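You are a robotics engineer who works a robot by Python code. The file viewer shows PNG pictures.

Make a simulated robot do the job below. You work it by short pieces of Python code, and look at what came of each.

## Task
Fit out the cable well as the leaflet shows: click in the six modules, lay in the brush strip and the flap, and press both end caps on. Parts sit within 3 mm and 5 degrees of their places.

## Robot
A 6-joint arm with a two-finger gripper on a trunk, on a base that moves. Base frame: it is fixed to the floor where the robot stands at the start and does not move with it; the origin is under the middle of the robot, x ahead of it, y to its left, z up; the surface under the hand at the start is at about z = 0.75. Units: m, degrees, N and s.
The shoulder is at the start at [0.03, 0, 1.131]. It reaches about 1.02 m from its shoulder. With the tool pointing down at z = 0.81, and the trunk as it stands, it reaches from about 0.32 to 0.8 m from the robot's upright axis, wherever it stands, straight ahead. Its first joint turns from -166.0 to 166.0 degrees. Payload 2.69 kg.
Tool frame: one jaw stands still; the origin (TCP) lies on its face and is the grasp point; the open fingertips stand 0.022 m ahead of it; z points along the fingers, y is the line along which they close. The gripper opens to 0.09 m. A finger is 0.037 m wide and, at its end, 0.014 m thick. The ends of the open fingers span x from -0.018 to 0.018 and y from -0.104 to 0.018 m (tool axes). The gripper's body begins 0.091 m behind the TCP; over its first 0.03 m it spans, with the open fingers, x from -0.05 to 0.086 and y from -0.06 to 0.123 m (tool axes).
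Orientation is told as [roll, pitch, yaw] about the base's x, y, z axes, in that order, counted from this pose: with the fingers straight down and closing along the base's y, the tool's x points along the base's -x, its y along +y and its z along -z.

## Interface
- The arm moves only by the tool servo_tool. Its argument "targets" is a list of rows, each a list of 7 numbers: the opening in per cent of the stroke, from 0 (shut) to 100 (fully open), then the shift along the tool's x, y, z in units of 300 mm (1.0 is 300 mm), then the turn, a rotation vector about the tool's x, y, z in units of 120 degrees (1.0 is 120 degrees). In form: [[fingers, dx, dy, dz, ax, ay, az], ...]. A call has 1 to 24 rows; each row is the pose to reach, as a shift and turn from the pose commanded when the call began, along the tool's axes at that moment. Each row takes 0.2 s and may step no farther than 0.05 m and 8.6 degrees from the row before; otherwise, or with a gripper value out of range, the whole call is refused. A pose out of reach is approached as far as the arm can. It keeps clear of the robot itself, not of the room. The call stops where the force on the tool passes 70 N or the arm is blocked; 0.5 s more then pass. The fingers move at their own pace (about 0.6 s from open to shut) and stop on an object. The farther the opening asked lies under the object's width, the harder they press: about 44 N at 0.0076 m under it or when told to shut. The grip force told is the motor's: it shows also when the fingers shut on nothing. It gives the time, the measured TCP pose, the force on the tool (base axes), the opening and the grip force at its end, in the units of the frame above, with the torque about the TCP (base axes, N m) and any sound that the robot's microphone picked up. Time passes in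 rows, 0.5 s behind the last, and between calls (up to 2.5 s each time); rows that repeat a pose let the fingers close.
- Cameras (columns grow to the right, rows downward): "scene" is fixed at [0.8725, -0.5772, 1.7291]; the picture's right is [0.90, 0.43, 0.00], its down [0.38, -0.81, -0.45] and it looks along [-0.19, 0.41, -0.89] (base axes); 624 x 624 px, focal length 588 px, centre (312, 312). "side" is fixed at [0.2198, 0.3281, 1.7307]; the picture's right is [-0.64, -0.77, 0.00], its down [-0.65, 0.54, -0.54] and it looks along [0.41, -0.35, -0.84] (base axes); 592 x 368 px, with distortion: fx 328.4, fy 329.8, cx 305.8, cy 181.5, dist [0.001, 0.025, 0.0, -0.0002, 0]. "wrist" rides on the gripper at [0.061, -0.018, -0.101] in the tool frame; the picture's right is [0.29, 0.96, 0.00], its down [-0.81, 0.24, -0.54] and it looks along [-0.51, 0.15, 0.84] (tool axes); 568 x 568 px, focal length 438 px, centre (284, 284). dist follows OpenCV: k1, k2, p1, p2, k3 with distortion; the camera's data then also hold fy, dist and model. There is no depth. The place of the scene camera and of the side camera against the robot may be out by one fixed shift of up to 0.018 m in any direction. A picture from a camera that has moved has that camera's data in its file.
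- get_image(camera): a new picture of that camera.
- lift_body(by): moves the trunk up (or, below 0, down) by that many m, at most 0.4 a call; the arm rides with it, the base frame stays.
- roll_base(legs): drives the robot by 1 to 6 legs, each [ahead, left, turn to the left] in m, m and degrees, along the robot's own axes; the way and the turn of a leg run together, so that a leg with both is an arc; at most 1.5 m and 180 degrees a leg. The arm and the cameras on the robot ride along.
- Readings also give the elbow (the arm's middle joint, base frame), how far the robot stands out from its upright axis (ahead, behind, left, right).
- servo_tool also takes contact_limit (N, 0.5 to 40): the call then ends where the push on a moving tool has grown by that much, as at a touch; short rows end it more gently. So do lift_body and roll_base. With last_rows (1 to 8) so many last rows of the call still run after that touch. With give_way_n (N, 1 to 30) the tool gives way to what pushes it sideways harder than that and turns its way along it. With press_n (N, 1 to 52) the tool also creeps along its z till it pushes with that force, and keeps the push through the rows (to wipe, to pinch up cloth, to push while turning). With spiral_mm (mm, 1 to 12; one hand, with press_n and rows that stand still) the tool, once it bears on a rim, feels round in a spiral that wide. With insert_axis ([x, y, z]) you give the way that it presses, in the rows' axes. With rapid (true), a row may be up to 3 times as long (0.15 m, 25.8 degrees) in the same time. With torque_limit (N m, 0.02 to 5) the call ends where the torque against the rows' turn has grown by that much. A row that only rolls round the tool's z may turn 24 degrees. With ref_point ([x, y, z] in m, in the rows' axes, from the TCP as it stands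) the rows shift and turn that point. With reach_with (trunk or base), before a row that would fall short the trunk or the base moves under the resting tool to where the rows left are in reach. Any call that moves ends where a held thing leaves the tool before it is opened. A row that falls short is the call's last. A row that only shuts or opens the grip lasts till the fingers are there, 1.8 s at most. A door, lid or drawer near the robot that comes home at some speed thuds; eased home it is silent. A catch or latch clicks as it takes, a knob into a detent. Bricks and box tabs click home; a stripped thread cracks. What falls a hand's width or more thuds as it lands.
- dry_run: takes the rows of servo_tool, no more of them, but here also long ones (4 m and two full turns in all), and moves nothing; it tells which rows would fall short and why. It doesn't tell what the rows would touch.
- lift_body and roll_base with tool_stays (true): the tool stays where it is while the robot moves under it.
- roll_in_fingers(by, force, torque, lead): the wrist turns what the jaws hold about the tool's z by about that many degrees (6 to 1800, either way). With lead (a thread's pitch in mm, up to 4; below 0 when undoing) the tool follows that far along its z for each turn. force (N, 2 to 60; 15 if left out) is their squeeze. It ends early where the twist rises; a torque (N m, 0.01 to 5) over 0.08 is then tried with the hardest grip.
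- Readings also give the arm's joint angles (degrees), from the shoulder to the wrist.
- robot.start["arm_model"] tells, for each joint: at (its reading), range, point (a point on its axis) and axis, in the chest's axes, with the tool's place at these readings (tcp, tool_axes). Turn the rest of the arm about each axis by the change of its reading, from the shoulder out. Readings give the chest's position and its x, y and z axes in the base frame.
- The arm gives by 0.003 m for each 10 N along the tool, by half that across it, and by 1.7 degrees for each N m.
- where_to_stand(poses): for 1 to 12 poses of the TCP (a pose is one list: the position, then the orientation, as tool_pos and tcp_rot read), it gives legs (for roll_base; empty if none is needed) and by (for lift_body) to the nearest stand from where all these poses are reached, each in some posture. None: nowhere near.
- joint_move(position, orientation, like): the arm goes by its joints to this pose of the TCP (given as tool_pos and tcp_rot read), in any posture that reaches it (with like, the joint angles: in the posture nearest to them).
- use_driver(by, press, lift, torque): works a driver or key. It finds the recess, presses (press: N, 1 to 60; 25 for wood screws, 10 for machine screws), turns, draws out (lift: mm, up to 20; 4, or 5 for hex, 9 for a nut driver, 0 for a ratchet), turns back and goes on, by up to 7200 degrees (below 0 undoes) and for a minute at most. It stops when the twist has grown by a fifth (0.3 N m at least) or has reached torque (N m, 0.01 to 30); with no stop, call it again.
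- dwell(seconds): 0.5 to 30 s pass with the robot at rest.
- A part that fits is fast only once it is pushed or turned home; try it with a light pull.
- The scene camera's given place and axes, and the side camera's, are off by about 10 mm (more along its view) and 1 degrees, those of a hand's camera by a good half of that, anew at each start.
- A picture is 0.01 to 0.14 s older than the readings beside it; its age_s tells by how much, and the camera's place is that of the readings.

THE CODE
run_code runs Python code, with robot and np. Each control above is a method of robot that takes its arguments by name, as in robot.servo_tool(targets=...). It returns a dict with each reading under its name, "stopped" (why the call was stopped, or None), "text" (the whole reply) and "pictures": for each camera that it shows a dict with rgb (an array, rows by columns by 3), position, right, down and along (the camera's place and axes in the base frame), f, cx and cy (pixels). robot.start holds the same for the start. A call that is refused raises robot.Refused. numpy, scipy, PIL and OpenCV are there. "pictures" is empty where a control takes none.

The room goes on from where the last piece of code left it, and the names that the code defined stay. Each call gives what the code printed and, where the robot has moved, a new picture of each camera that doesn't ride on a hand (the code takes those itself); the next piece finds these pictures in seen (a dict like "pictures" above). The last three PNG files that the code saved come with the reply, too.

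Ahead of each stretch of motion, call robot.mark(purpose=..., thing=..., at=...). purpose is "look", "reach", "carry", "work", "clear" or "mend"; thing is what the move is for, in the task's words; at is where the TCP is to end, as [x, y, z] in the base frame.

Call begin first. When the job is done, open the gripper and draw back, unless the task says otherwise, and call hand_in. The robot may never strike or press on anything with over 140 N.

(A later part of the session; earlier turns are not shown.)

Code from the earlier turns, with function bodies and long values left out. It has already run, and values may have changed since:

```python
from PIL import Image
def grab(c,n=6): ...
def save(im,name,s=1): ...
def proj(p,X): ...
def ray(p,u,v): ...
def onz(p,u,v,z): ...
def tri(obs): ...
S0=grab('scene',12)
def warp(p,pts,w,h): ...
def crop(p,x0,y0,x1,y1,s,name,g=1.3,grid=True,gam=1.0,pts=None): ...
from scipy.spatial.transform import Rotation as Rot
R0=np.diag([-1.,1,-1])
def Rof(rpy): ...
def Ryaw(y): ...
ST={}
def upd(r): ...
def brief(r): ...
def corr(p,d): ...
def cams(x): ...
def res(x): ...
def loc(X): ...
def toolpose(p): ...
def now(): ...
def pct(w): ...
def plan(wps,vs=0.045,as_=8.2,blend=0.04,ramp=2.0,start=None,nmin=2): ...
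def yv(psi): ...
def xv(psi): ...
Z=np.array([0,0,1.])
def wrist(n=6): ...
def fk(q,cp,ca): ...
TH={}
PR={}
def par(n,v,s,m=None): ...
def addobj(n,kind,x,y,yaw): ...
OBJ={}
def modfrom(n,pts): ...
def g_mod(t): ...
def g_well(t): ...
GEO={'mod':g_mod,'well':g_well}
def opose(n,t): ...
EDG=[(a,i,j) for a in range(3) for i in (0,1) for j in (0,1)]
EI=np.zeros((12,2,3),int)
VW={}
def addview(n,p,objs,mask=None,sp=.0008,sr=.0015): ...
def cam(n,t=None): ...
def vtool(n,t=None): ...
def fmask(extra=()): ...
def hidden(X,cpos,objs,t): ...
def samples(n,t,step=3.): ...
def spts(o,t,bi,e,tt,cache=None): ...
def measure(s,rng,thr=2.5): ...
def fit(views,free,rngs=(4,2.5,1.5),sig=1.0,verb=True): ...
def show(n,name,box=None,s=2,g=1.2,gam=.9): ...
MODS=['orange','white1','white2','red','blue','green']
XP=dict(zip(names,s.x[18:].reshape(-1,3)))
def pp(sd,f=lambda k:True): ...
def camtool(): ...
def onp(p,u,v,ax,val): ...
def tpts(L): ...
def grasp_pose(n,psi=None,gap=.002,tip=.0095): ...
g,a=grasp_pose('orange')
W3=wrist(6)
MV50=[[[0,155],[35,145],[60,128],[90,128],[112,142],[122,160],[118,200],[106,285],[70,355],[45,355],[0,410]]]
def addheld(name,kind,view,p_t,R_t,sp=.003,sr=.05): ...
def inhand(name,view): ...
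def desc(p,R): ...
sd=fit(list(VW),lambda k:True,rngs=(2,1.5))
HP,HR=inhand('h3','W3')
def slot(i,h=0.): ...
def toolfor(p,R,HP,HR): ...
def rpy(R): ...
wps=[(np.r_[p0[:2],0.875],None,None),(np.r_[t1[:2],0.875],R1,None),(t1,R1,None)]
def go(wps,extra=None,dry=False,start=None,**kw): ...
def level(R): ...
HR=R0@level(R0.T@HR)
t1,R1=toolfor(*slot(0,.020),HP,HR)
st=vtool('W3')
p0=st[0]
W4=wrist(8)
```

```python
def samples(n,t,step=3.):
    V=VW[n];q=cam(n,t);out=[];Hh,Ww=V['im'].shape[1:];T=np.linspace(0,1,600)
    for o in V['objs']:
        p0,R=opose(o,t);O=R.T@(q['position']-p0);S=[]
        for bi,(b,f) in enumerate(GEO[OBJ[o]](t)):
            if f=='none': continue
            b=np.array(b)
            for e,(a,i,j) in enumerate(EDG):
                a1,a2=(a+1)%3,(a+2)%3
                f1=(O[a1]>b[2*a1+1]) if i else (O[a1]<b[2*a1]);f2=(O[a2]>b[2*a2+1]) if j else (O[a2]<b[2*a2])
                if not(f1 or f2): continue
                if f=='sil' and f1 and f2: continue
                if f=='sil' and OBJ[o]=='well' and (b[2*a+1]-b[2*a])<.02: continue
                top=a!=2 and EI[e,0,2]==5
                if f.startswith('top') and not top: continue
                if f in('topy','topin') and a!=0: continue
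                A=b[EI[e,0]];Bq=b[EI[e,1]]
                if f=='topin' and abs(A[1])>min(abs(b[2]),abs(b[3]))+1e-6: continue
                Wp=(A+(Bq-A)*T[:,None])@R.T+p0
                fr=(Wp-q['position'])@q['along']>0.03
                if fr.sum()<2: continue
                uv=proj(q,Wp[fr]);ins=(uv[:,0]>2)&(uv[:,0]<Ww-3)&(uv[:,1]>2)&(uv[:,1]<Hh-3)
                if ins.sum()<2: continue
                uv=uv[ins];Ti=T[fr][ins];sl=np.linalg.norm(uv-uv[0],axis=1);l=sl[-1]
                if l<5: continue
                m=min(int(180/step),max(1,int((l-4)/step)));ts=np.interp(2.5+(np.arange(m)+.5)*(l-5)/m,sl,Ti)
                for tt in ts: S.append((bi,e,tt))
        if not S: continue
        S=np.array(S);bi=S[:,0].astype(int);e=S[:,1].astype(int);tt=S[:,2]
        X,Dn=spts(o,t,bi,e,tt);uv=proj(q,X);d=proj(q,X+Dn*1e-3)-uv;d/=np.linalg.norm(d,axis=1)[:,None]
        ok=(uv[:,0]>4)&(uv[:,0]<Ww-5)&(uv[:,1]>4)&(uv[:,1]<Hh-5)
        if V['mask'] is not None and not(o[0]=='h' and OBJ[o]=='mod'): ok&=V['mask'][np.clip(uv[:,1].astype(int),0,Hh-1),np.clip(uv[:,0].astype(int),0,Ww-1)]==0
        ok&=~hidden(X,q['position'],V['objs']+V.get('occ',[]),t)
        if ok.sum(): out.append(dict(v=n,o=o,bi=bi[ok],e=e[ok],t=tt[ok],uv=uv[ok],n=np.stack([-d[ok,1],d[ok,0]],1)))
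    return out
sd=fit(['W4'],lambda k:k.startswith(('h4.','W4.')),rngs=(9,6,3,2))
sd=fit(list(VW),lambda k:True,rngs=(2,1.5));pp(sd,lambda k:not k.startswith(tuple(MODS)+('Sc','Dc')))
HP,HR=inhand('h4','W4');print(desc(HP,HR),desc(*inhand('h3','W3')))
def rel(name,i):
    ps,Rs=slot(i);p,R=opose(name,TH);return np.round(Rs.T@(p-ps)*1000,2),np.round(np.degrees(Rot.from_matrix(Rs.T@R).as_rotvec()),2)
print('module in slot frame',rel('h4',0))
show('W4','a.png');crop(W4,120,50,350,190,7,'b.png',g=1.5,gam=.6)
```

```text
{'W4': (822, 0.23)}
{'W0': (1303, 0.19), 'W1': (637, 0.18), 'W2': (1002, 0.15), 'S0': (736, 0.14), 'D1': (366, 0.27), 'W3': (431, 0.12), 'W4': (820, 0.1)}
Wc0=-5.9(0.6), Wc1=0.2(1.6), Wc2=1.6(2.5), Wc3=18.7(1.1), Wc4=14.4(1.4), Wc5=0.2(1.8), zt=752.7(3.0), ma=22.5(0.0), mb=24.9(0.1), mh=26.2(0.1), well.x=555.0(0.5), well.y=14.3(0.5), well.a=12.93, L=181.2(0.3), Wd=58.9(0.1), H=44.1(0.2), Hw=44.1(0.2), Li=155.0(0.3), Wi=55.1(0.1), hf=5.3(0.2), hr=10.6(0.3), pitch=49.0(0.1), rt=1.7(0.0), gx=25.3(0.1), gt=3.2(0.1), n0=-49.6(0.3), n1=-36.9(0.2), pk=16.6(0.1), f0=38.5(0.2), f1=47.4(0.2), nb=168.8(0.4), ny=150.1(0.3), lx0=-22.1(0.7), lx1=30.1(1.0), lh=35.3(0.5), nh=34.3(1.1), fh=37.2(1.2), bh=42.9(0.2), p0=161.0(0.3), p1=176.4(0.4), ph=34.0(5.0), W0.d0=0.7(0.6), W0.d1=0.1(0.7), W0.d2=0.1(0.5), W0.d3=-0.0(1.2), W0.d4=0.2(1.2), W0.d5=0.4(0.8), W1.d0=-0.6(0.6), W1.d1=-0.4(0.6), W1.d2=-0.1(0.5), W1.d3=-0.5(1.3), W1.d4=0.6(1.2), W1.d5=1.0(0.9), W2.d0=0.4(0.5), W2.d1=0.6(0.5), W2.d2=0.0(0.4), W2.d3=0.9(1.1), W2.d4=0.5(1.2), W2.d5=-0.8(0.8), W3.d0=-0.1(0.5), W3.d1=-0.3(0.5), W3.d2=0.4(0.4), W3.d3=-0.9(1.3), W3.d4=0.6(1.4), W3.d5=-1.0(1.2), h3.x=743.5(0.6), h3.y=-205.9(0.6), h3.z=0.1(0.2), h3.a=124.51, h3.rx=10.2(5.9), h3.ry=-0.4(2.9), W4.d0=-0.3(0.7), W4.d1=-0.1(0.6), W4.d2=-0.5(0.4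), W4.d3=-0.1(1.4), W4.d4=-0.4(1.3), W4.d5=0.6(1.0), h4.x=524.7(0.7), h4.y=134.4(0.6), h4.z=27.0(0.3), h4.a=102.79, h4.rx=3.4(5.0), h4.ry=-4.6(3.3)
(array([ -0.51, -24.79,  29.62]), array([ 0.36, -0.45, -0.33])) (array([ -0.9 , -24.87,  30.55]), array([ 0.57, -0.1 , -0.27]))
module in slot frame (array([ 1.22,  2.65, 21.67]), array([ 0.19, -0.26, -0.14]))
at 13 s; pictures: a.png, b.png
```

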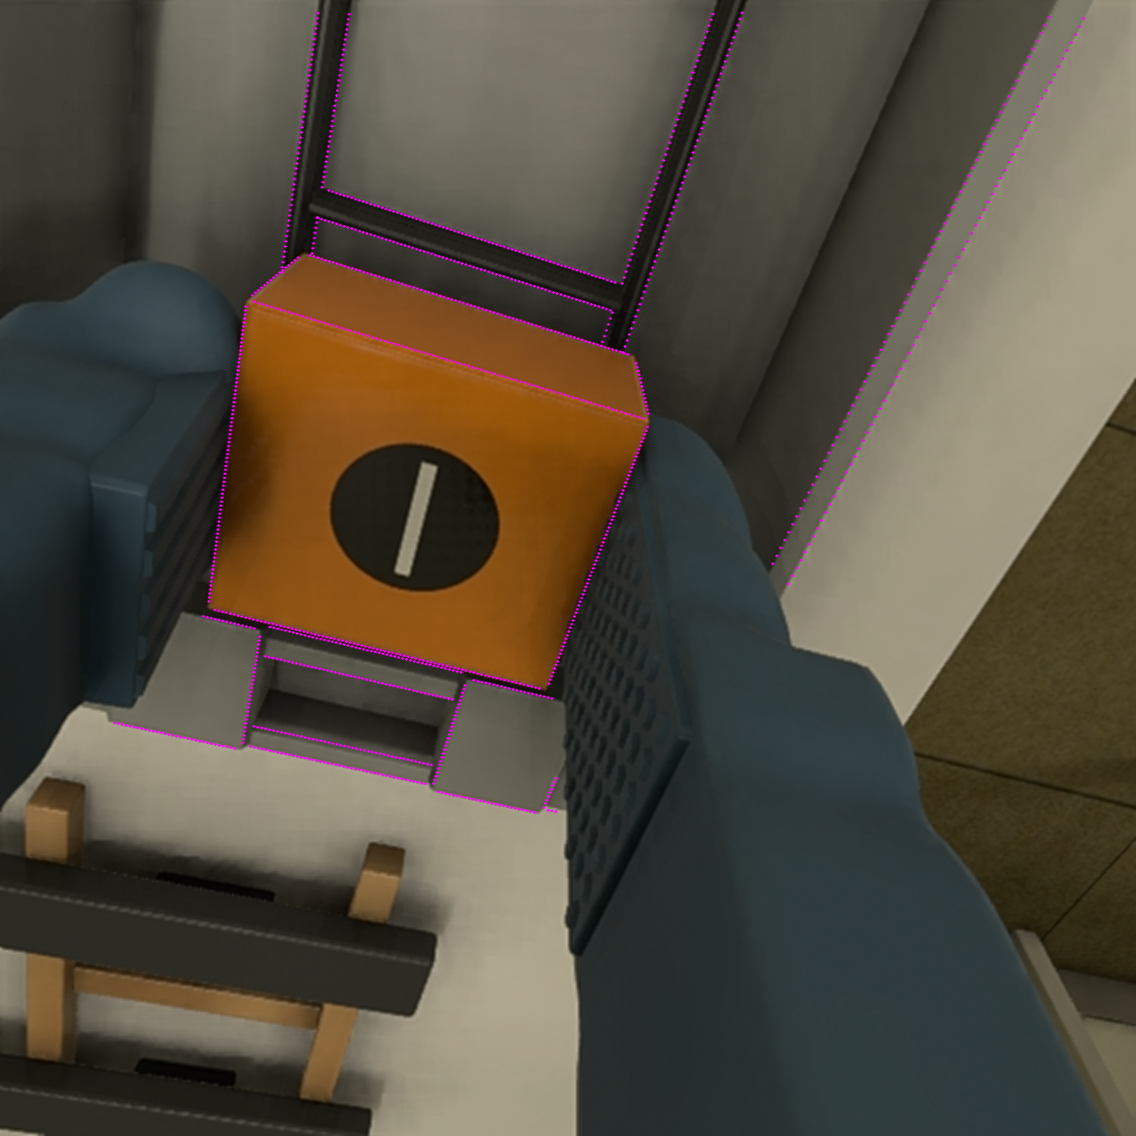

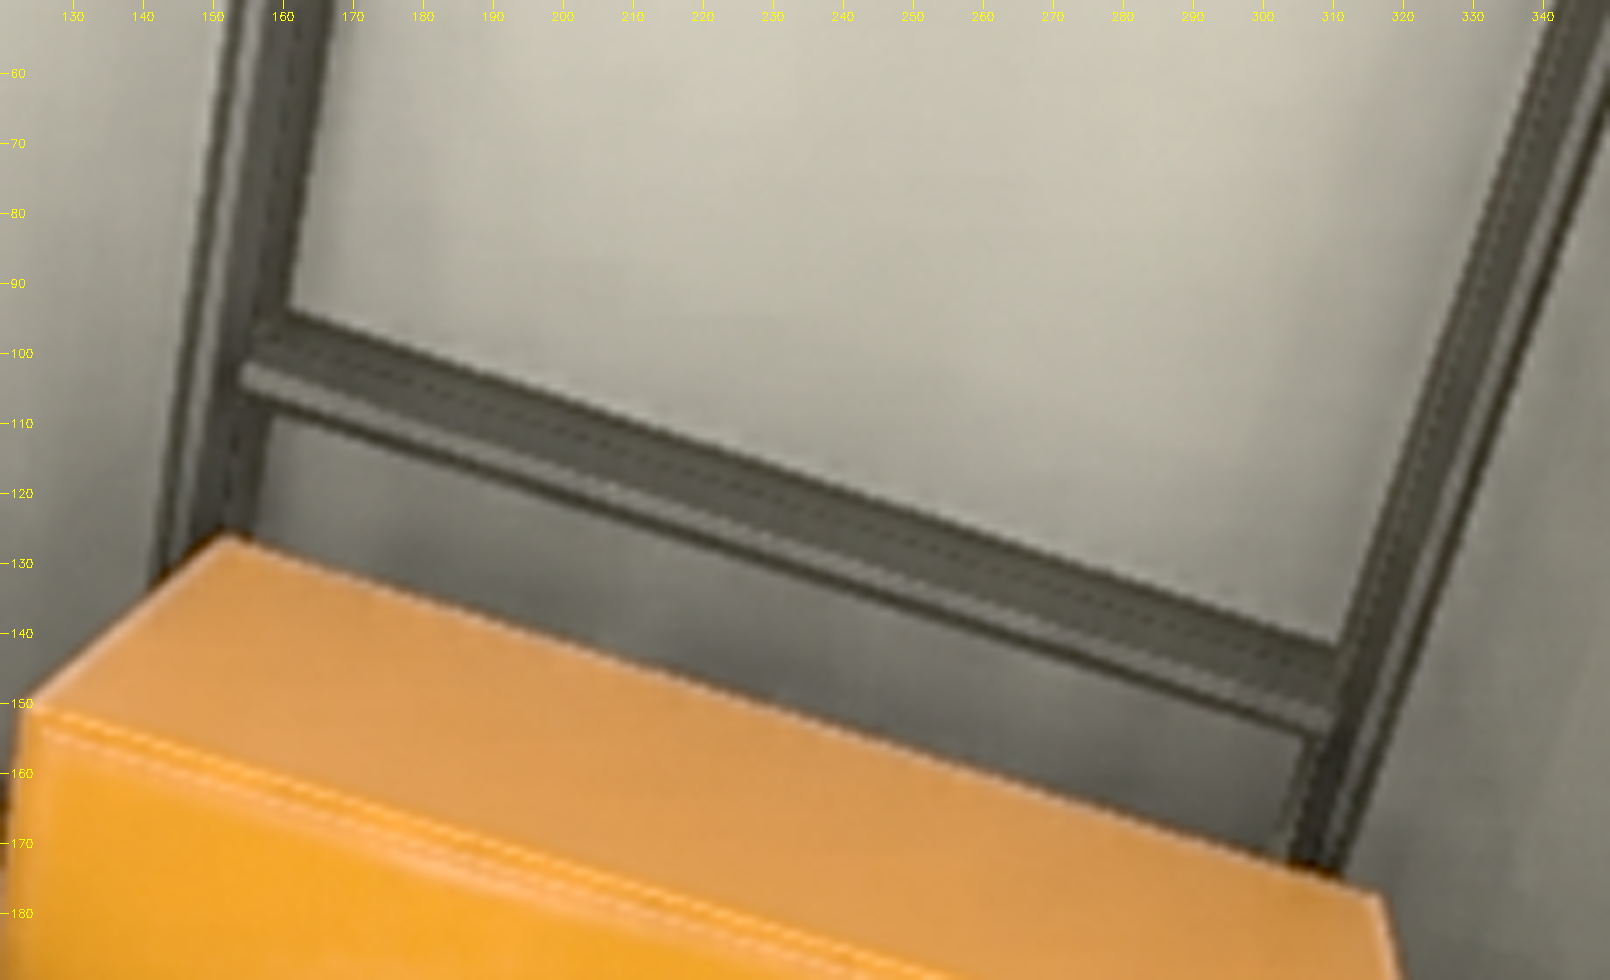

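```python
HP,HR=inhand('h3','W3');HR=R0@level(R0.T@HR)
st=vtool('W4')
ta,Ra=toolfor(*slot(0,.011),HP,HR);tb,Rb=toolfor(*slot(0,-.005),HP,HR);ts=toolfor(*slot(0),HP,HR)[0]
print(st[0],ta,ts,rpy(Ra))
def rowsto(poses,start):
    p0,Rs=start
    return [[float(g)]+(Rs.T@(np.array(p)-p0)/0.3).tolist()+(np.degrees(Rot.from_matrix(Rs.T@R).as_rotvec())/120).tolist() for p,R,g in poses]
def run(poses,start,**kw):
    rows=rowsto(poses,start);r=upd(robot.servo_tool(targets=rows,**kw));ST['g']=rows[-1][0];brief(r);return r
g=ST['g']
robot.mark(purpose='work',thing='orange module',at=ts.tolist())
r=run([(ts+h*Z,Ra,g) for h in (.016,.011,.007,.003,-.001,-.005)],st,contact_limit=25)
W5=wrist(6);print(W5['tp'],rpy(W5['tR']))
addview('W5',W5,['h5','well'],fmask(MV50));addheld('h5','mod','W5',HP,HR,sr=.02)
sd=fit(['W5'],lambda k:k.startswith(('h5.','W5.')),rngs=(6,3,2));print(rel('h5',0),desc(*inhand('h5','W5')))
show('W5','a.png')
```

```text
[0.5006 0.1283 0.8093] [0.5035 0.1272 0.7996] [0.5035 0.1272 0.7886] [  0.    0.  103.2]
t 14.4 p [0.5024, 0.1277, 0.7885] rot [-0.2, -0.5, 103.3] F [-7.5, 1.3, 12.8] T [0.03, -0.22, 0.07] w 0.0485 39.0 | stop: None ["joints allow a turn about the tool's z of: [210.0, -130.0]", 'heard: snap']
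[0.5032 0.1264 0.789 ] [ -0.31  -0.33 103.35]
{'W5': (903, 0.18)}
(array([-0.3 , -0.01,  1.19]), array([ 0.13, -0.83,  0.08])) (array([ -0.63, -24.74,  29.71]), array([ 0.43, -0.5 , -0.32]))
at 14 s; pictures: scene, side, a.png
```

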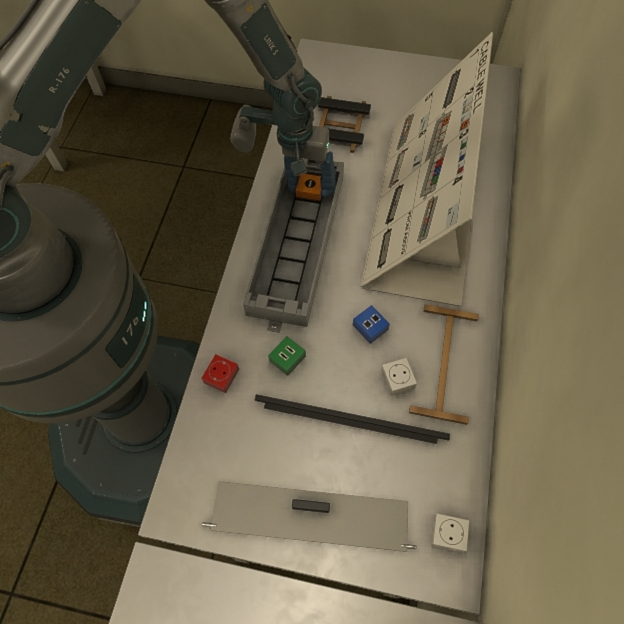

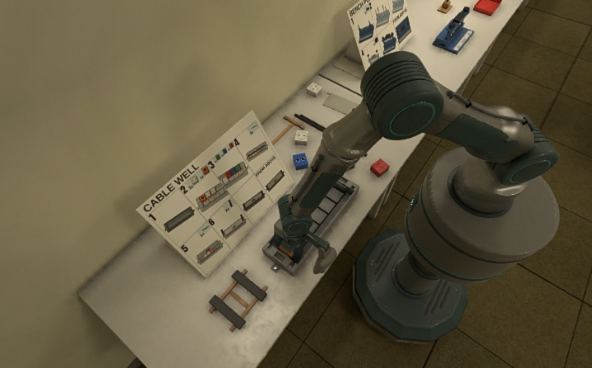

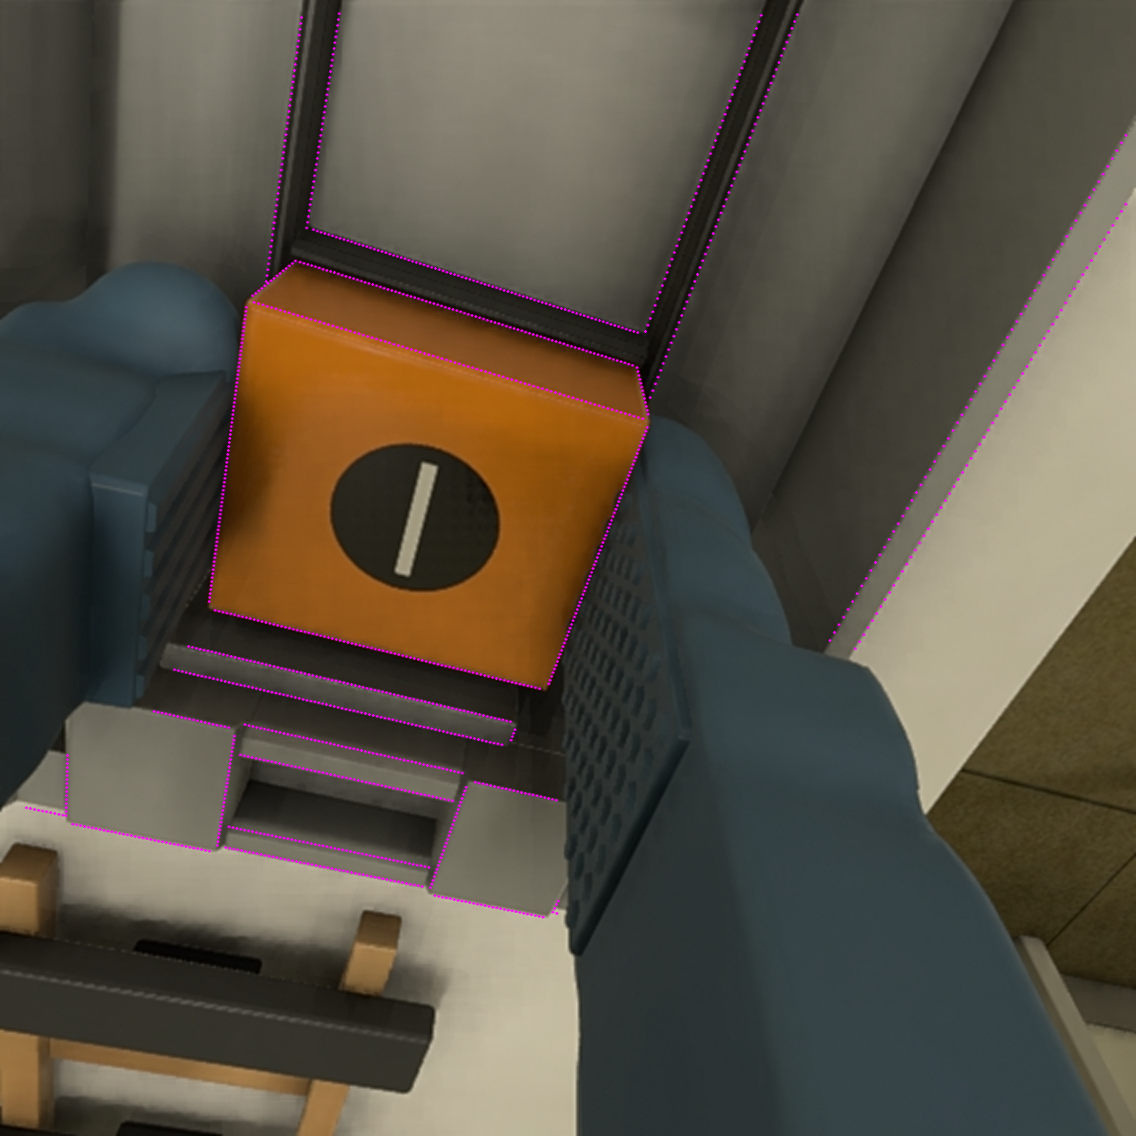

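```python
CMD=(ts-.005*Z,Ra)
cW1,cW0,cS=cam('W1'),cam('W0'),cam('S0')
def inmod(n,X):
    p,R=opose(n,TH);return np.round(R.T@(X-p)*1000,1)
for o in [[(cW1,223,221.3),(cW0,54.5,339),(cS,409,409.5)],[(cW1,233.5,222.5),(cW0,65,339.5),(cS,410,404.8)]]:
    X,e=tri(o);print(X,e,inmod('white1',X))
for n in MODS[1:]:
    print(n,round(np.degrees(TH[n+'.a']),1),{m:inmod(n,opose(m,TH)[0])[:2].tolist() for m in MODS[1:] if m!=n and np.linalg.norm(opose(m,TH)[0]-opose(n,TH)[0])<.15})
print('leaf corner in blue',inmod('blue',onz(cW1,461.5,180.5,TH['zt'])),'leaf top',tri([(cS,471.3,219),(cam('D1'),252,110.3)]))
print('well corner in green',inmod('green',XP['wFR']),inmod('green',XP['wNR']))
print('table far edge in white2',inmod('white2',onz(cW1,0,265.5,TH['zt'])),inmod('white2',onz(cW1,120,297,TH['zt'])))
print('flap pin in white2',inmod('white2',onz(cW1,21,192,TH['zt']+.003)))
crop(S0,400,440,560,624,6,'a.png',gam=.8)
```

```text
[ 0.8815 -0.2235  0.7621] [array([ 1.4, -0.3]), array([-0.4,  0.6]), array([0. , 0.6])] [ -3.2 -61.7   9.4]
[ 0.8801 -0.2125  0.7583] [array([0.6, 0.9]), array([-0.7, -0.7]), array([0.2, 0.1])] [  3.  -52.6   5.5]
white1 42.0 {'blue': [-11.7, 110.2]}
white2 103.1 {}
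red 179.8 {'green': [-91.4, -79.8]}
blue 64.0 {'white1': [-30.4, -106.5]}
green 164.8 {'red': [67.7, 100.7]}
leaf corner in blue [43.2 75.6  0. ] leaf top (array([0.8583, 0.0014, 1.0139]), [array([-0.8,  0.3]), array([-0.4, -0.2])])
well corner in green [ 15.4 -70.3  41.6] [118.  -14.4  41.5]
table far edge in white2 [-50.7 -56.8   0. ] [ 88.5 -56.7   0. ]
flap pin in white2 [-29.   46.3   3. ]
at 14 s; pictures: a.png
```

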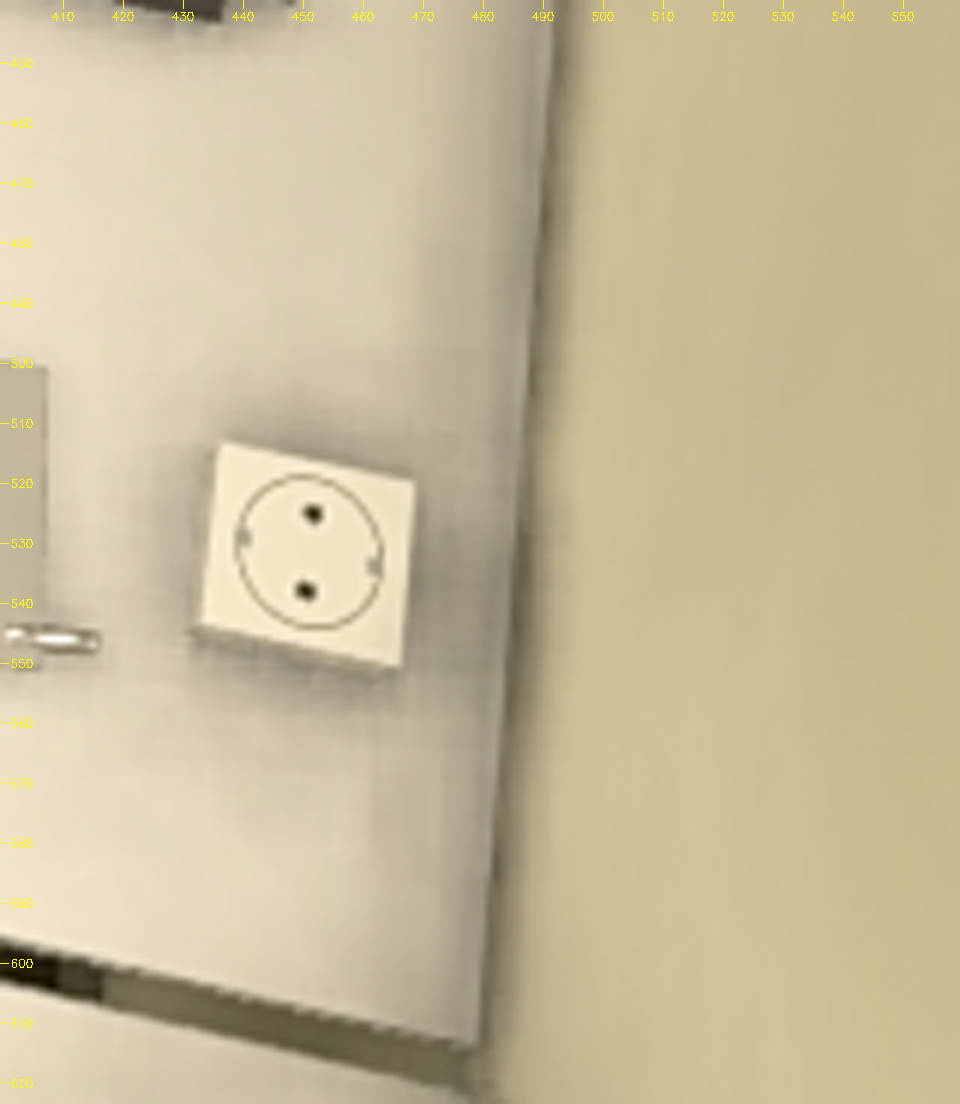

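```python
wa=TH['well.a'];UU=np.array([np.cos(np.radians(13.3)),np.sin(np.radians(13.3)),0]);VV=np.array([-UU[1],UU[0],0])
def uv(u,v,z): return u*UU+v*VV+z*Z
def touv(p): return np.array([p@UU,p@VV,p[2]])
cD=cam('D1')
lb0=touv(onz(cW1,461.5,180.5,TH['zt']));lt0=touv(tri([(cS,471.3,219),(cD,252,110.3)])[0]);lt1=touv(tri([(cS,492.3,33),(cD,136.3,209)])[0]);lb1=touv(onz(cS,394,123,TH['zt']))
print(lb0,lt0,lb1,lt1)
print('table edge',touv(onz(cS,479,613,TH['zt'])),'wall at floor',touv(onz(cS,408,599,0)),touv(onz(cS,417,601,0.08)))
def boxpts(b,n=5): 
    return np.array(np.meshgrid(*[np.linspace(b[2*i],b[2*i+1],n) for i in range(3)])).reshape(3,-1).T
def handpts(w):
    return np.vstack([boxpts(b) for b in ([-.0185,.0185,0,.028,-.09,.022],[-.022,.022,-w-.022,-min(w,.03),-.09,.022],[-.05,.03,-.06,.03,-.16,-.07],[.04,.086,-.045,0,-.135,-.085],[-.05,.05,.08,.123,-.2,-.091],[-.05,.05,-.05,.05,-.3,-.13])])
def clear(q,start,held=None):
    best=[9,9]
    qq=np.vstack([np.r_[start[0],0,0,0,q[0,6]],q]);qq=np.array([a+(b-a)*t for a,b in zip(qq[:-1],qq[1:]) for t in (.33,.66,1)])
    n=np.array([-(lt0[2]-lb0[2]),lt0[0]-lb0[0]]);n/=np.linalg.norm(n)
    for x in qq:
        R=start[1]@Rot.from_rotvec(x[3:6]).as_matrix();Pt=handpts(max(x[6]*.0009,ST['w'] if held is not None else 0))
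        if held is not None: Pt=np.vstack([Pt,held])
        Pw=Pt@R.T+x[:3];U=np.stack([Pw@UU,Pw@VV,Pw[:,2]],1)
        d1=np.maximum((U[:,[0,2]]-lb0[[0,2]])@n,U[:,2]-lt0[2]);d2=np.maximum(min(lb0[1],lt0[1])-U[:,1],U[:,1]-lt1[1])
        d=np.hypot(np.maximum(d1,0),np.maximum(d2,0))
        best=[min(best[0],d.min()),min(best[1],0.949-U[:,0].max())]
    return np.round(best,3)
def travel(pre,wps,start,held=None,do=True,post=(),**kw):
    """pre: poses (p,R,g) run first; then a rounded path through wps; post: openings at the end"""
    s2=(pre[-1][0],pre[-1][1]) if pre else start
    g0=ST['g']
    if pre: ST['g']=pre[-1][2]
    pk={k:kw.pop(k) for k in list(kw) if k in('vs','as_','blend','ramp','nmin')}
    rows,q=plan(wps,start=s2,**pk);ST['g']=g0
    poses=list(pre)+[(x[:3],s2[1]@Rot.from_rotvec(x[3:6]).as_matrix(),x[6]) for x in q]
    poses+=[(poses[-1][0],poses[-1][1],g) for g in post]
    cl=clear(q,s2,held);print('rows',len(poses),'clear leaflet/wall',cl)
    if not do:
        print(robot.dry_run(targets=rowsto(poses,start)[:24])['text']);return
    assert len(poses)<=24
    return run(poses,start,**kw)
g1,a1=grasp_pose('white1')
def release(CMD,seat,w=.056):
    p,R=CMD;ty=R[:,1]
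    return [(seat-.001*Z,R,pct(w)),(seat-.001*Z,R,pct(w))], seat+.0015*ty
pre,pr=release(CMD,ts)
wps=[(np.r_[pr[:2],.865],None,None),(uv(.59,-.27,.865),Ryaw(68),pct(.059)),(g1+.075*Z,Ryaw(a1),None),(g1+.035*Z,Ryaw(a1),None)]
travel(pre,wps,CMD,do=False)
```

```text
[ 0.6853 -0.1923  0.7527] [ 0.8356 -0.196   1.0139] [0.6887 0.2385 0.7527] [0.8397 0.2222 1.0157]
table edge [ 0.9485 -0.7053  0.7527] wall at floor [ 0.9391 -0.6728  0.    ] [ 0.9516 -0.6764  0.08  ]
rows 17 clear leaflet/wall [0.025 0.11 ]
every row is in reach
at 14 s; pictures: scene, side
```

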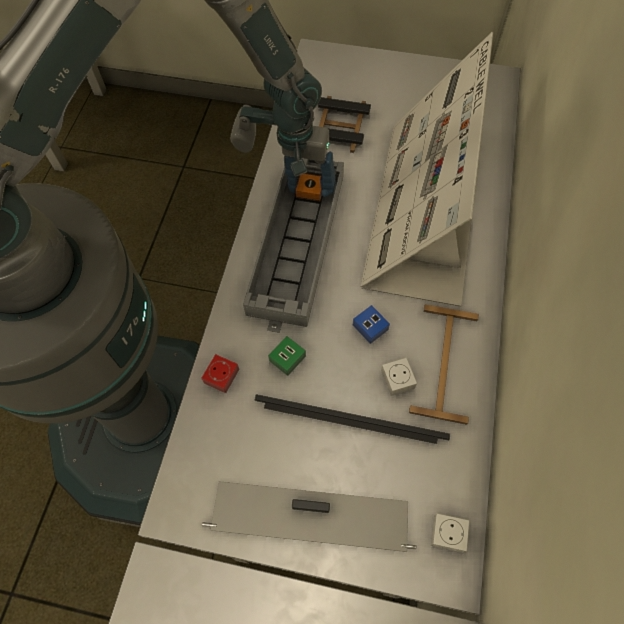

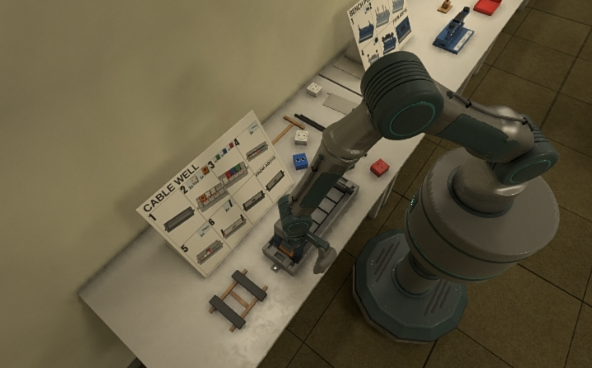

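```python
def letgo(CMD,seat,thing,w=.056):
    p,R=CMD;pr=seat+.0012*R[:,1]
    robot.mark(purpose='clear',thing=thing,at=pr.tolist())
    run([(seat-.0005*Z,R,ST['g']),(seat-.0005*Z,R,pct(w))],CMD)
    return (seat-.0005*Z,R),pr
CMD,pr=letgo(CMD,ts,'orange module')
robot.mark(purpose='reach',thing='white module',at=g1.tolist())
wps=[(np.r_[pr[:2],.865],None,None),(uv(.59,-.27,.865),Ryaw(68),pct(.060)),(g1+.075*Z,Ryaw(a1),None),(g1+.035*Z,Ryaw(a1),None)]
r=travel([],wps,CMD);CMD=(g1+.035*Z,Ryaw(a1))
def MVw(w):
    d=(w-.0485)*1000*2.9
    return [[[0,130],[60-d,115],[95-d,120],[118-d,140],[126-d,160],[122-d,200],[110-d,285],[75-d,360],[45-d,360],[0,415]]]
W6=wrist(6);print(CMD[0],W6['tp'],rpy(W6['tR']))
addview('W6',W6,['white1','blue'],fmask(MVw(ST['w'])))
sd=fit(['W6'],lambda k:k.startswith('W6.'),rngs=(8,4,2));pp(sd)
show('W6','a.png')
```

```text
t 15.3 p [0.5024, 0.1267, 0.7891] rot [0.5, -0.2, 103.3] F [-7.4, 1.4, 1.3] T [0.03, 0.07, -0.04] w 0.0555 0.5 | stop: None ["joints allow a turn about the tool's z of: [210.0, -130.0]"]
rows 15 clear leaflet/wall [0.025 0.11 ]
t 19.3 p [0.827, -0.1561, 0.8194] rot [0.7, 0.1, 42.1] F [1.0, -0.4, 0.1] T [0.02, 0.01, 0.01] w 0.0597 0.0 | stop: None ["joints allow a turn about the tool's z of: [190.0, -140.0]"]
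[ 0.8245 -0.1554  0.8192] [ 0.8258 -0.1567  0.8168] [ 0.62  0.19 42.13]
{'W6': (393, 0.28)}
W6.d0=1.7(0.1), W6.d1=0.1(0.1), W6.d2=0.8(0.1), W6.d3=-0.3(1.3), W6.d4=-0.5(1.3), W6.d5=-0.6(0.8)
at 19 s; pictures: scene, side, a.png
```

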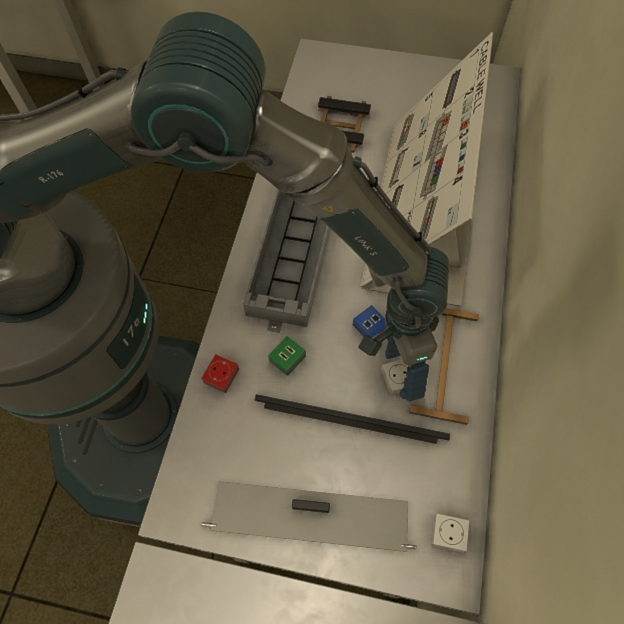

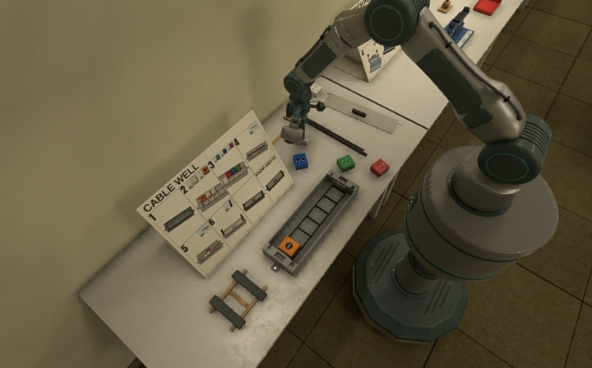

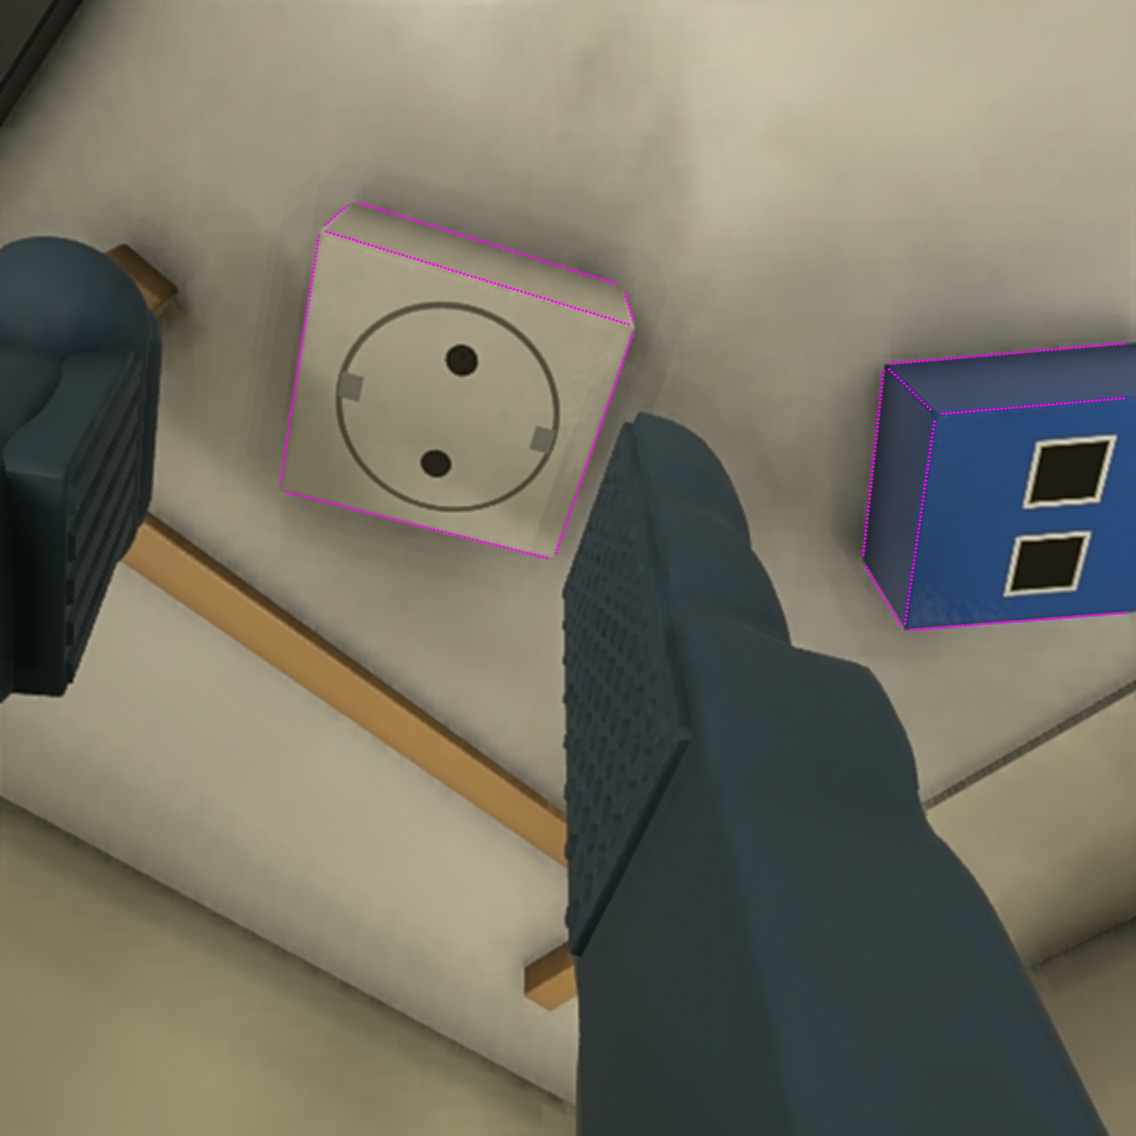

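```python
sd=fit(list(VW),lambda k:True,rngs=(2,1.5));pp(sd,lambda k:k.startswith(('Wc','zt','well','white1','W6','hf','lh','lx','ny')))
def grip(n,view,thing,psi=None,gap=.0016):
    global CMD
    g,a=grasp_pose(n,psi,gap=gap,tip=.009);st=vtool(view);print('from',st[0],rpy(st[1]),'to',g,a)
    robot.mark(purpose='reach',thing=thing,at=g.tolist())
    G=ST['g'];R=Ryaw(a)
    run([(g+.026*Z,R,G),(g+.012*Z,R,G),(g+.002*Z,R,G),(g,R,G),(g,R,pct(.040))],st);CMD=(g,R)
    return g,a
g,a=grip('white1','W6','white module')
def heldview(vn,hn,objs,HP0=np.array([0,-.025,.031]),HR0=R0,kind='mod',rngs=(7,4,2,1.5),sr=.02,sp=.002):
    p=wrist(6);addview(vn,p,[hn]+objs,fmask(MVw(ST['w'])),sp=.001);addheld(hn,kind,vn,HP0,HR0,sr=sr,sp=sp)
    fit([vn],lambda k:k.startswith((hn+'.',vn+'.')),rngs=rngs);hp,hr=inhand(hn,vn);print('in hand',desc(hp,hr),'tool',vtool(vn)[0],rpy(vtool(vn)[1]))
    return hp,hr
HP,HR=heldview('W7','h7',['blue']);show('W7','a.png')
```

```text
{'W0': (1301, 0.2), 'W1': (636, 0.18), 'W2': (1001, 0.15), 'S0': (723, 0.14), 'D1': (366, 0.26), 'W3': (429, 0.13), 'W4': (839, 0.12), 'W5': (910, 0.11), 'W6': (387, 0.21)}
Wc0=-6.1(0.5), Wc1=0.6(1.6), Wc2=1.8(2.5), Wc3=19.1(1.0), Wc4=14.7(1.2), Wc5=0.3(1.5), zt=753.0(3.0), white1.x=842.2(0.5), white1.y=-175.3(0.5), white1.a=42.07, well.x=554.8(0.5), well.y=14.3(0.5), well.a=12.93, hf=5.2(0.2), ny=150.0(0.2), lx0=-22.0(0.2), lx1=30.0(0.9), lh=35.2(0.2), W6.d0=1.0(0.5), W6.d1=0.1(0.5), W6.d2=0.7(0.4), W6.d3=-0.1(1.4), W6.d4=-0.1(1.4), W6.d5=-0.2(1.1)
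from [ 0.8269 -0.1566  0.8175] [ 0.61  0.19 42.11] to [ 0.8244 -0.1555  0.784 ] 42.06592755393773
t 21.2 p [0.8232, -0.1552, 0.7846] rot [0.1, -0.1, 42.2] F [0.1, -1.0, -0.1] T [0.01, 0.0, -0.04] w 0.0483 38.5 | stop: None ["joints allow a turn about the tool's z of: [190.0, -150.0]"]
{'W7': (435, 0.21)}
in hand (array([  0.78, -24.85,  29.99]), array([ 0.34, -0.2 ,  0.04])) tool [ 0.8248 -0.1551  0.7836] [-0.09 -0.08 42.05]
at 21 s; pictures: scene, side, a.png
```

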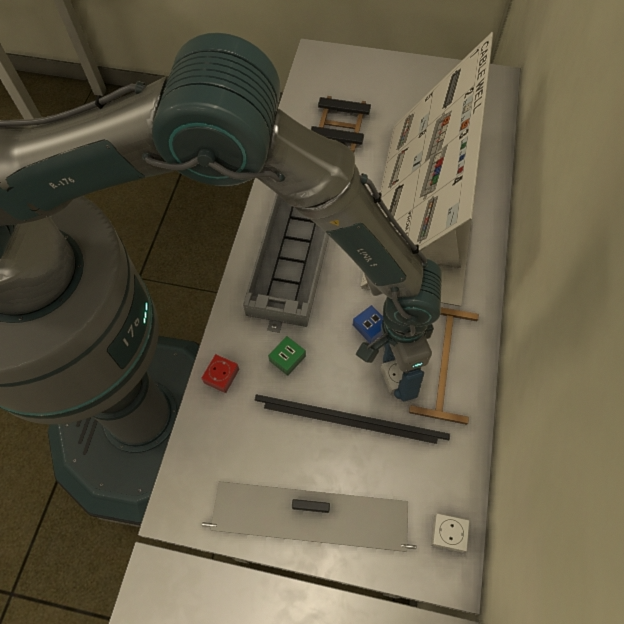

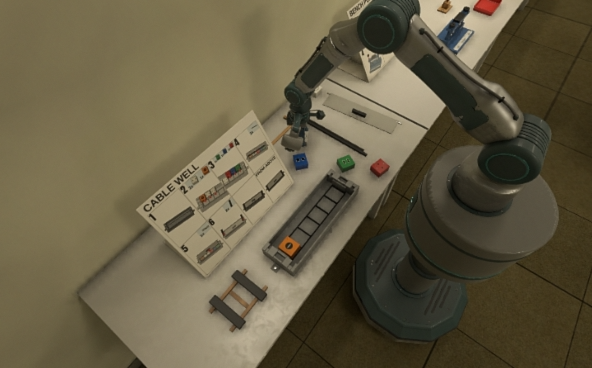

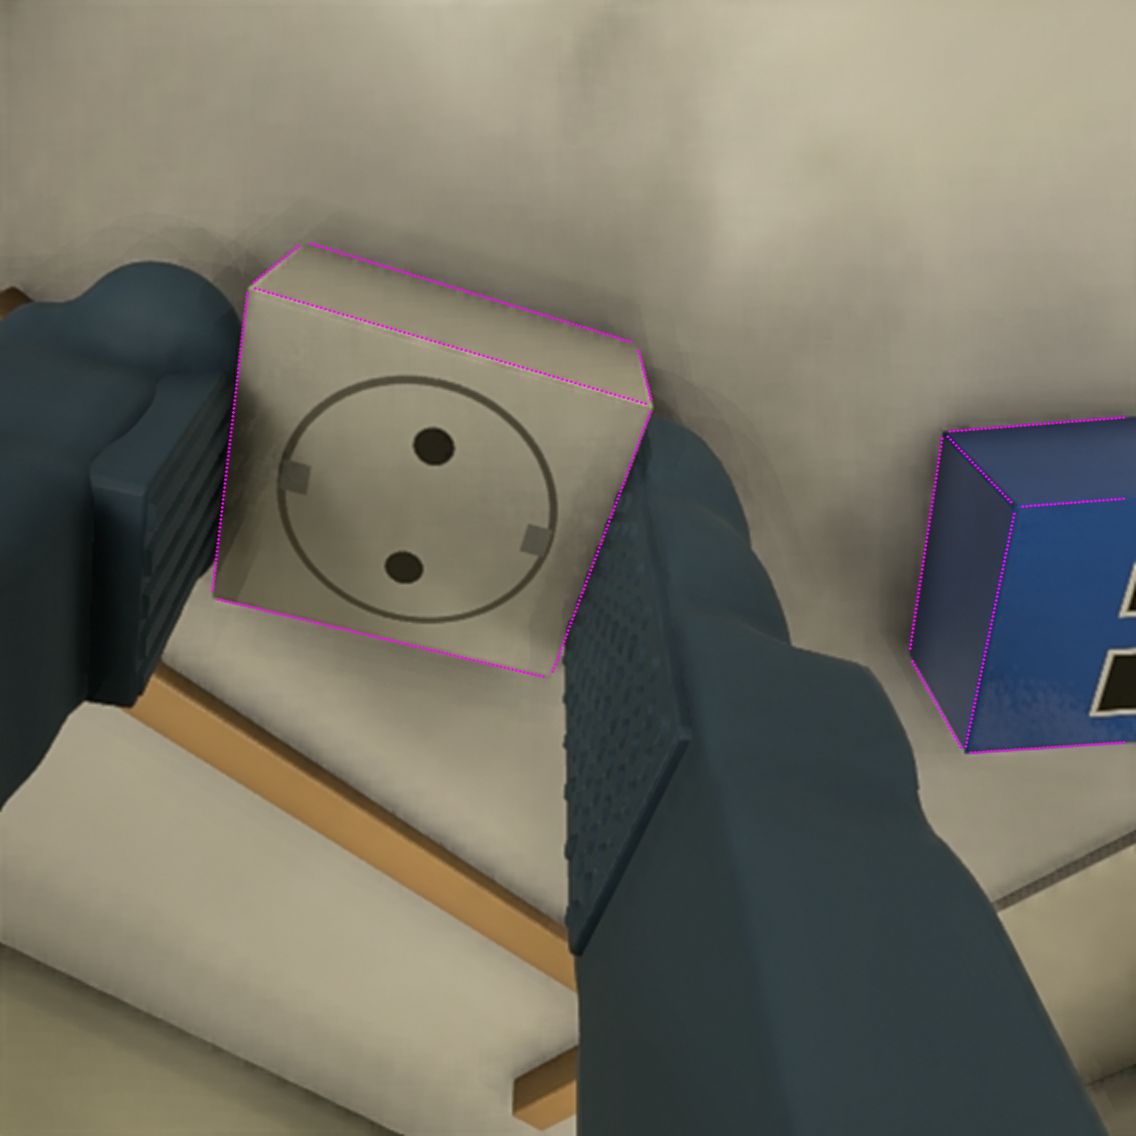

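```python
PLACED=[]
def placed(name,i):
    p,R=slot(i);n='p'+name;OBJ[n]='mod';par(n+'.x',p[0],.001);par(n+'.y',p[1],.001);par(n+'.z',TH['hf'],.001);par(n+'.a',TH['well.a']+np.pi/2,.01);PLACED.append(n)
placed('orange',0)
def carry(i,view,thing,vias,zc=.862):
    global HP,HR,CMD
    HR=R0@level(R0.T@HR);p,R=slot(i,.023);t1,R1=toolfor(p-.002*VV,R,HP,HR);st=vtool(view);p0=st[0]
    robot.mark(purpose='carry',thing=thing,at=toolfor(*slot(i),HP,HR)[0].tolist())
    wps=[(np.r_[p0[:2],zc],None,None)]+vias+[(np.r_[t1[:2],zc],R1,None),(t1,R1,None)]
    r=travel([],wps,st,held=boxpts([-.0225,.0225,-.05,0,0,.031]));CMD=(t1,R1);print('target',t1)
carry(1,'W7','white module',[(uv(.59,-.27,.862),Ryaw(74),None)])
hp,hr=heldview('W8','h8',['well']+PLACED,HP,HR,rngs=(9,6,3,2,1.5),sp=.001);print('slot frame',rel('h8',1));show('W8','a.png')
```

```text
rows 14 clear leaflet/wall [0.014 0.109]
t 25.1 p [0.5127, 0.0787, 0.8117] rot [-0.3, 0.0, 102.8] F [-0.5, 0.0, -0.4] T [-0.02, -0.02, 0.01] w 0.0483 39.1 | stop: None ["joints allow a turn about the tool's z of: [210.0, -130.0]"]
target [0.5144 0.0793 0.8112]
{'W8': (910, 0.16)}
in hand (array([  0.94, -24.8 ,  29.63]), array([ 0.33, -0.19,  0.09])) tool [0.5129 0.0784 0.8095] [ -0.41   0.25 102.89]
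slot frame (array([-2.78,  1.46, 21.89]), array([-0.08,  0.06,  0.05]))
at 25 s; pictures: scene, side, a.png
```

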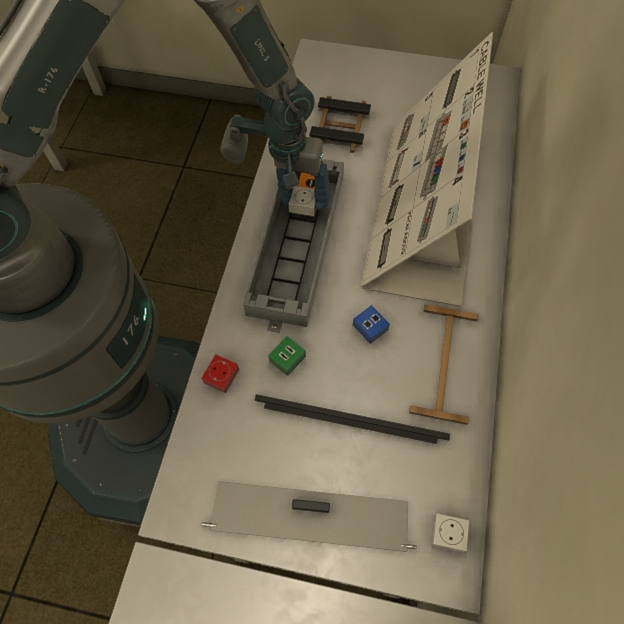

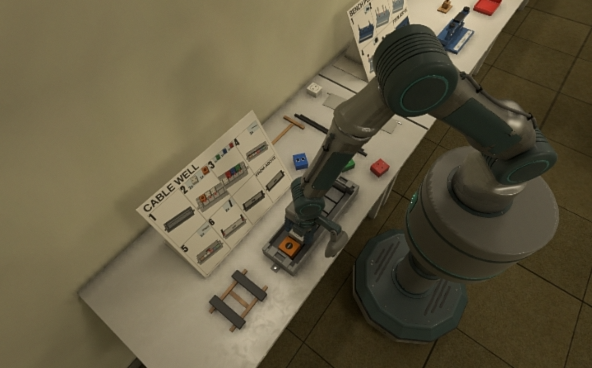

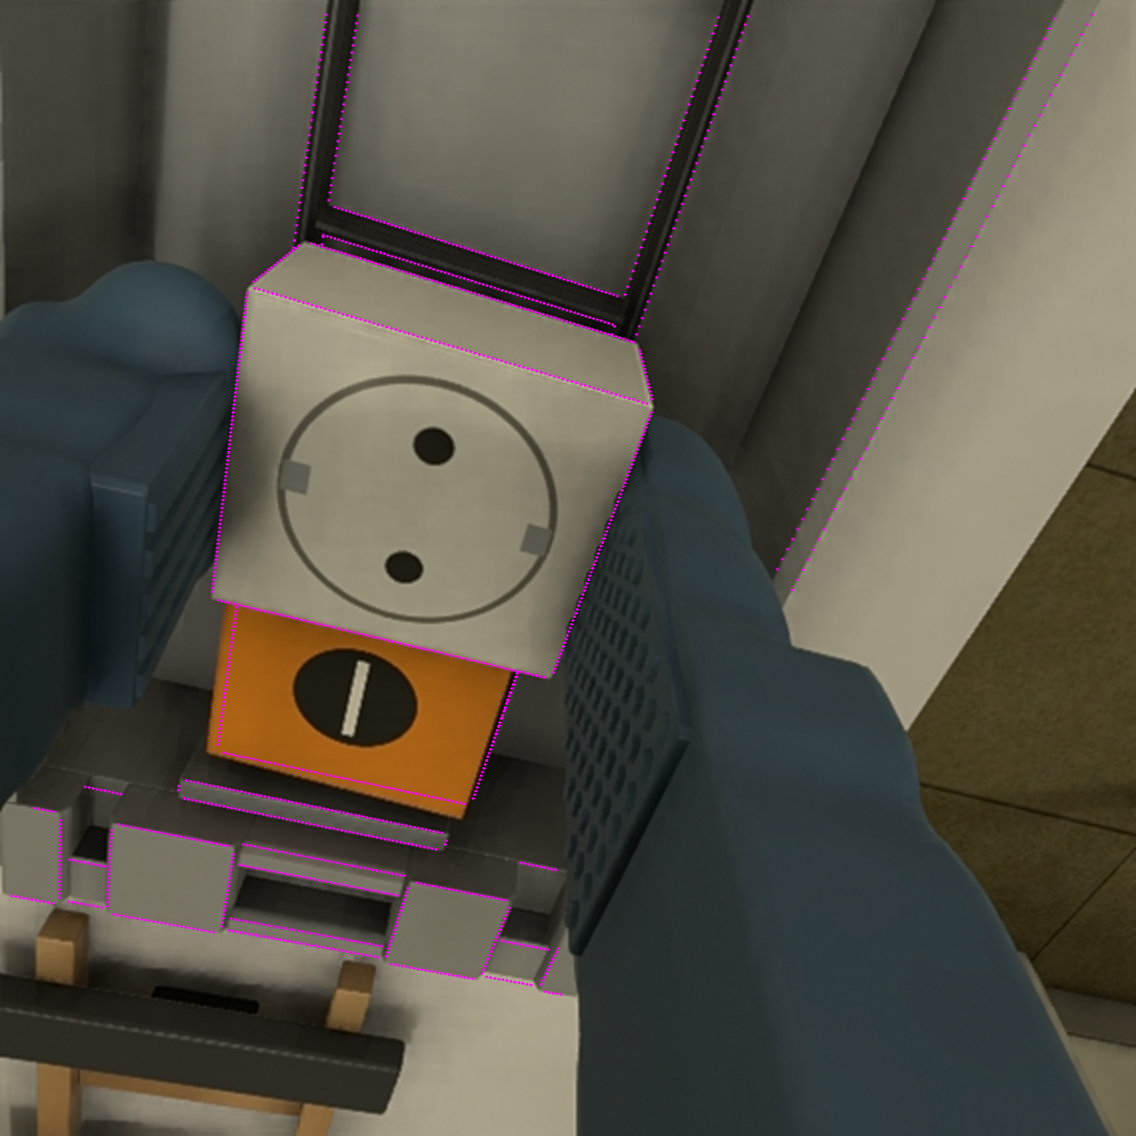

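```python
for k,s_ in (('x',.004),('y',.004),('z',.005),('a',.1)): PR['porange.'+k]=(PR['porange.'+k][0],s_)
par('porange.rx',0,.1);par('porange.ry',0,.1)
sd=fit(['W8'],lambda k:k.startswith('porange'),rngs=(9,6,3,2));pp(sd);print(rel('porange',0))
show('W8','a.png',(60,270,300,460),6,g=1.4,gam=.7)
S8=grab('scene',8);D8=grab('side',8)
a=crop(S8,270,140,360,230,9,None,gam=.8);b=crop(D8,255,205,345,295,9,None,gam=.8)
Image.fromarray(np.hstack([a,b])).save('b.png')
```

```text
{'W8': (1027, 0.15)}
porange.x=527.4(0.2), porange.y=133.1(0.3), porange.z=8.5(0.3), porange.a=103.10, porange.rx=68.2(7.9), porange.ry=-15.1(25.7)
(array([-0.64,  0.15,  3.26]), array([ 3.91, -0.86,  0.17]))
at 25 s; pictures: a.png, b.png
```

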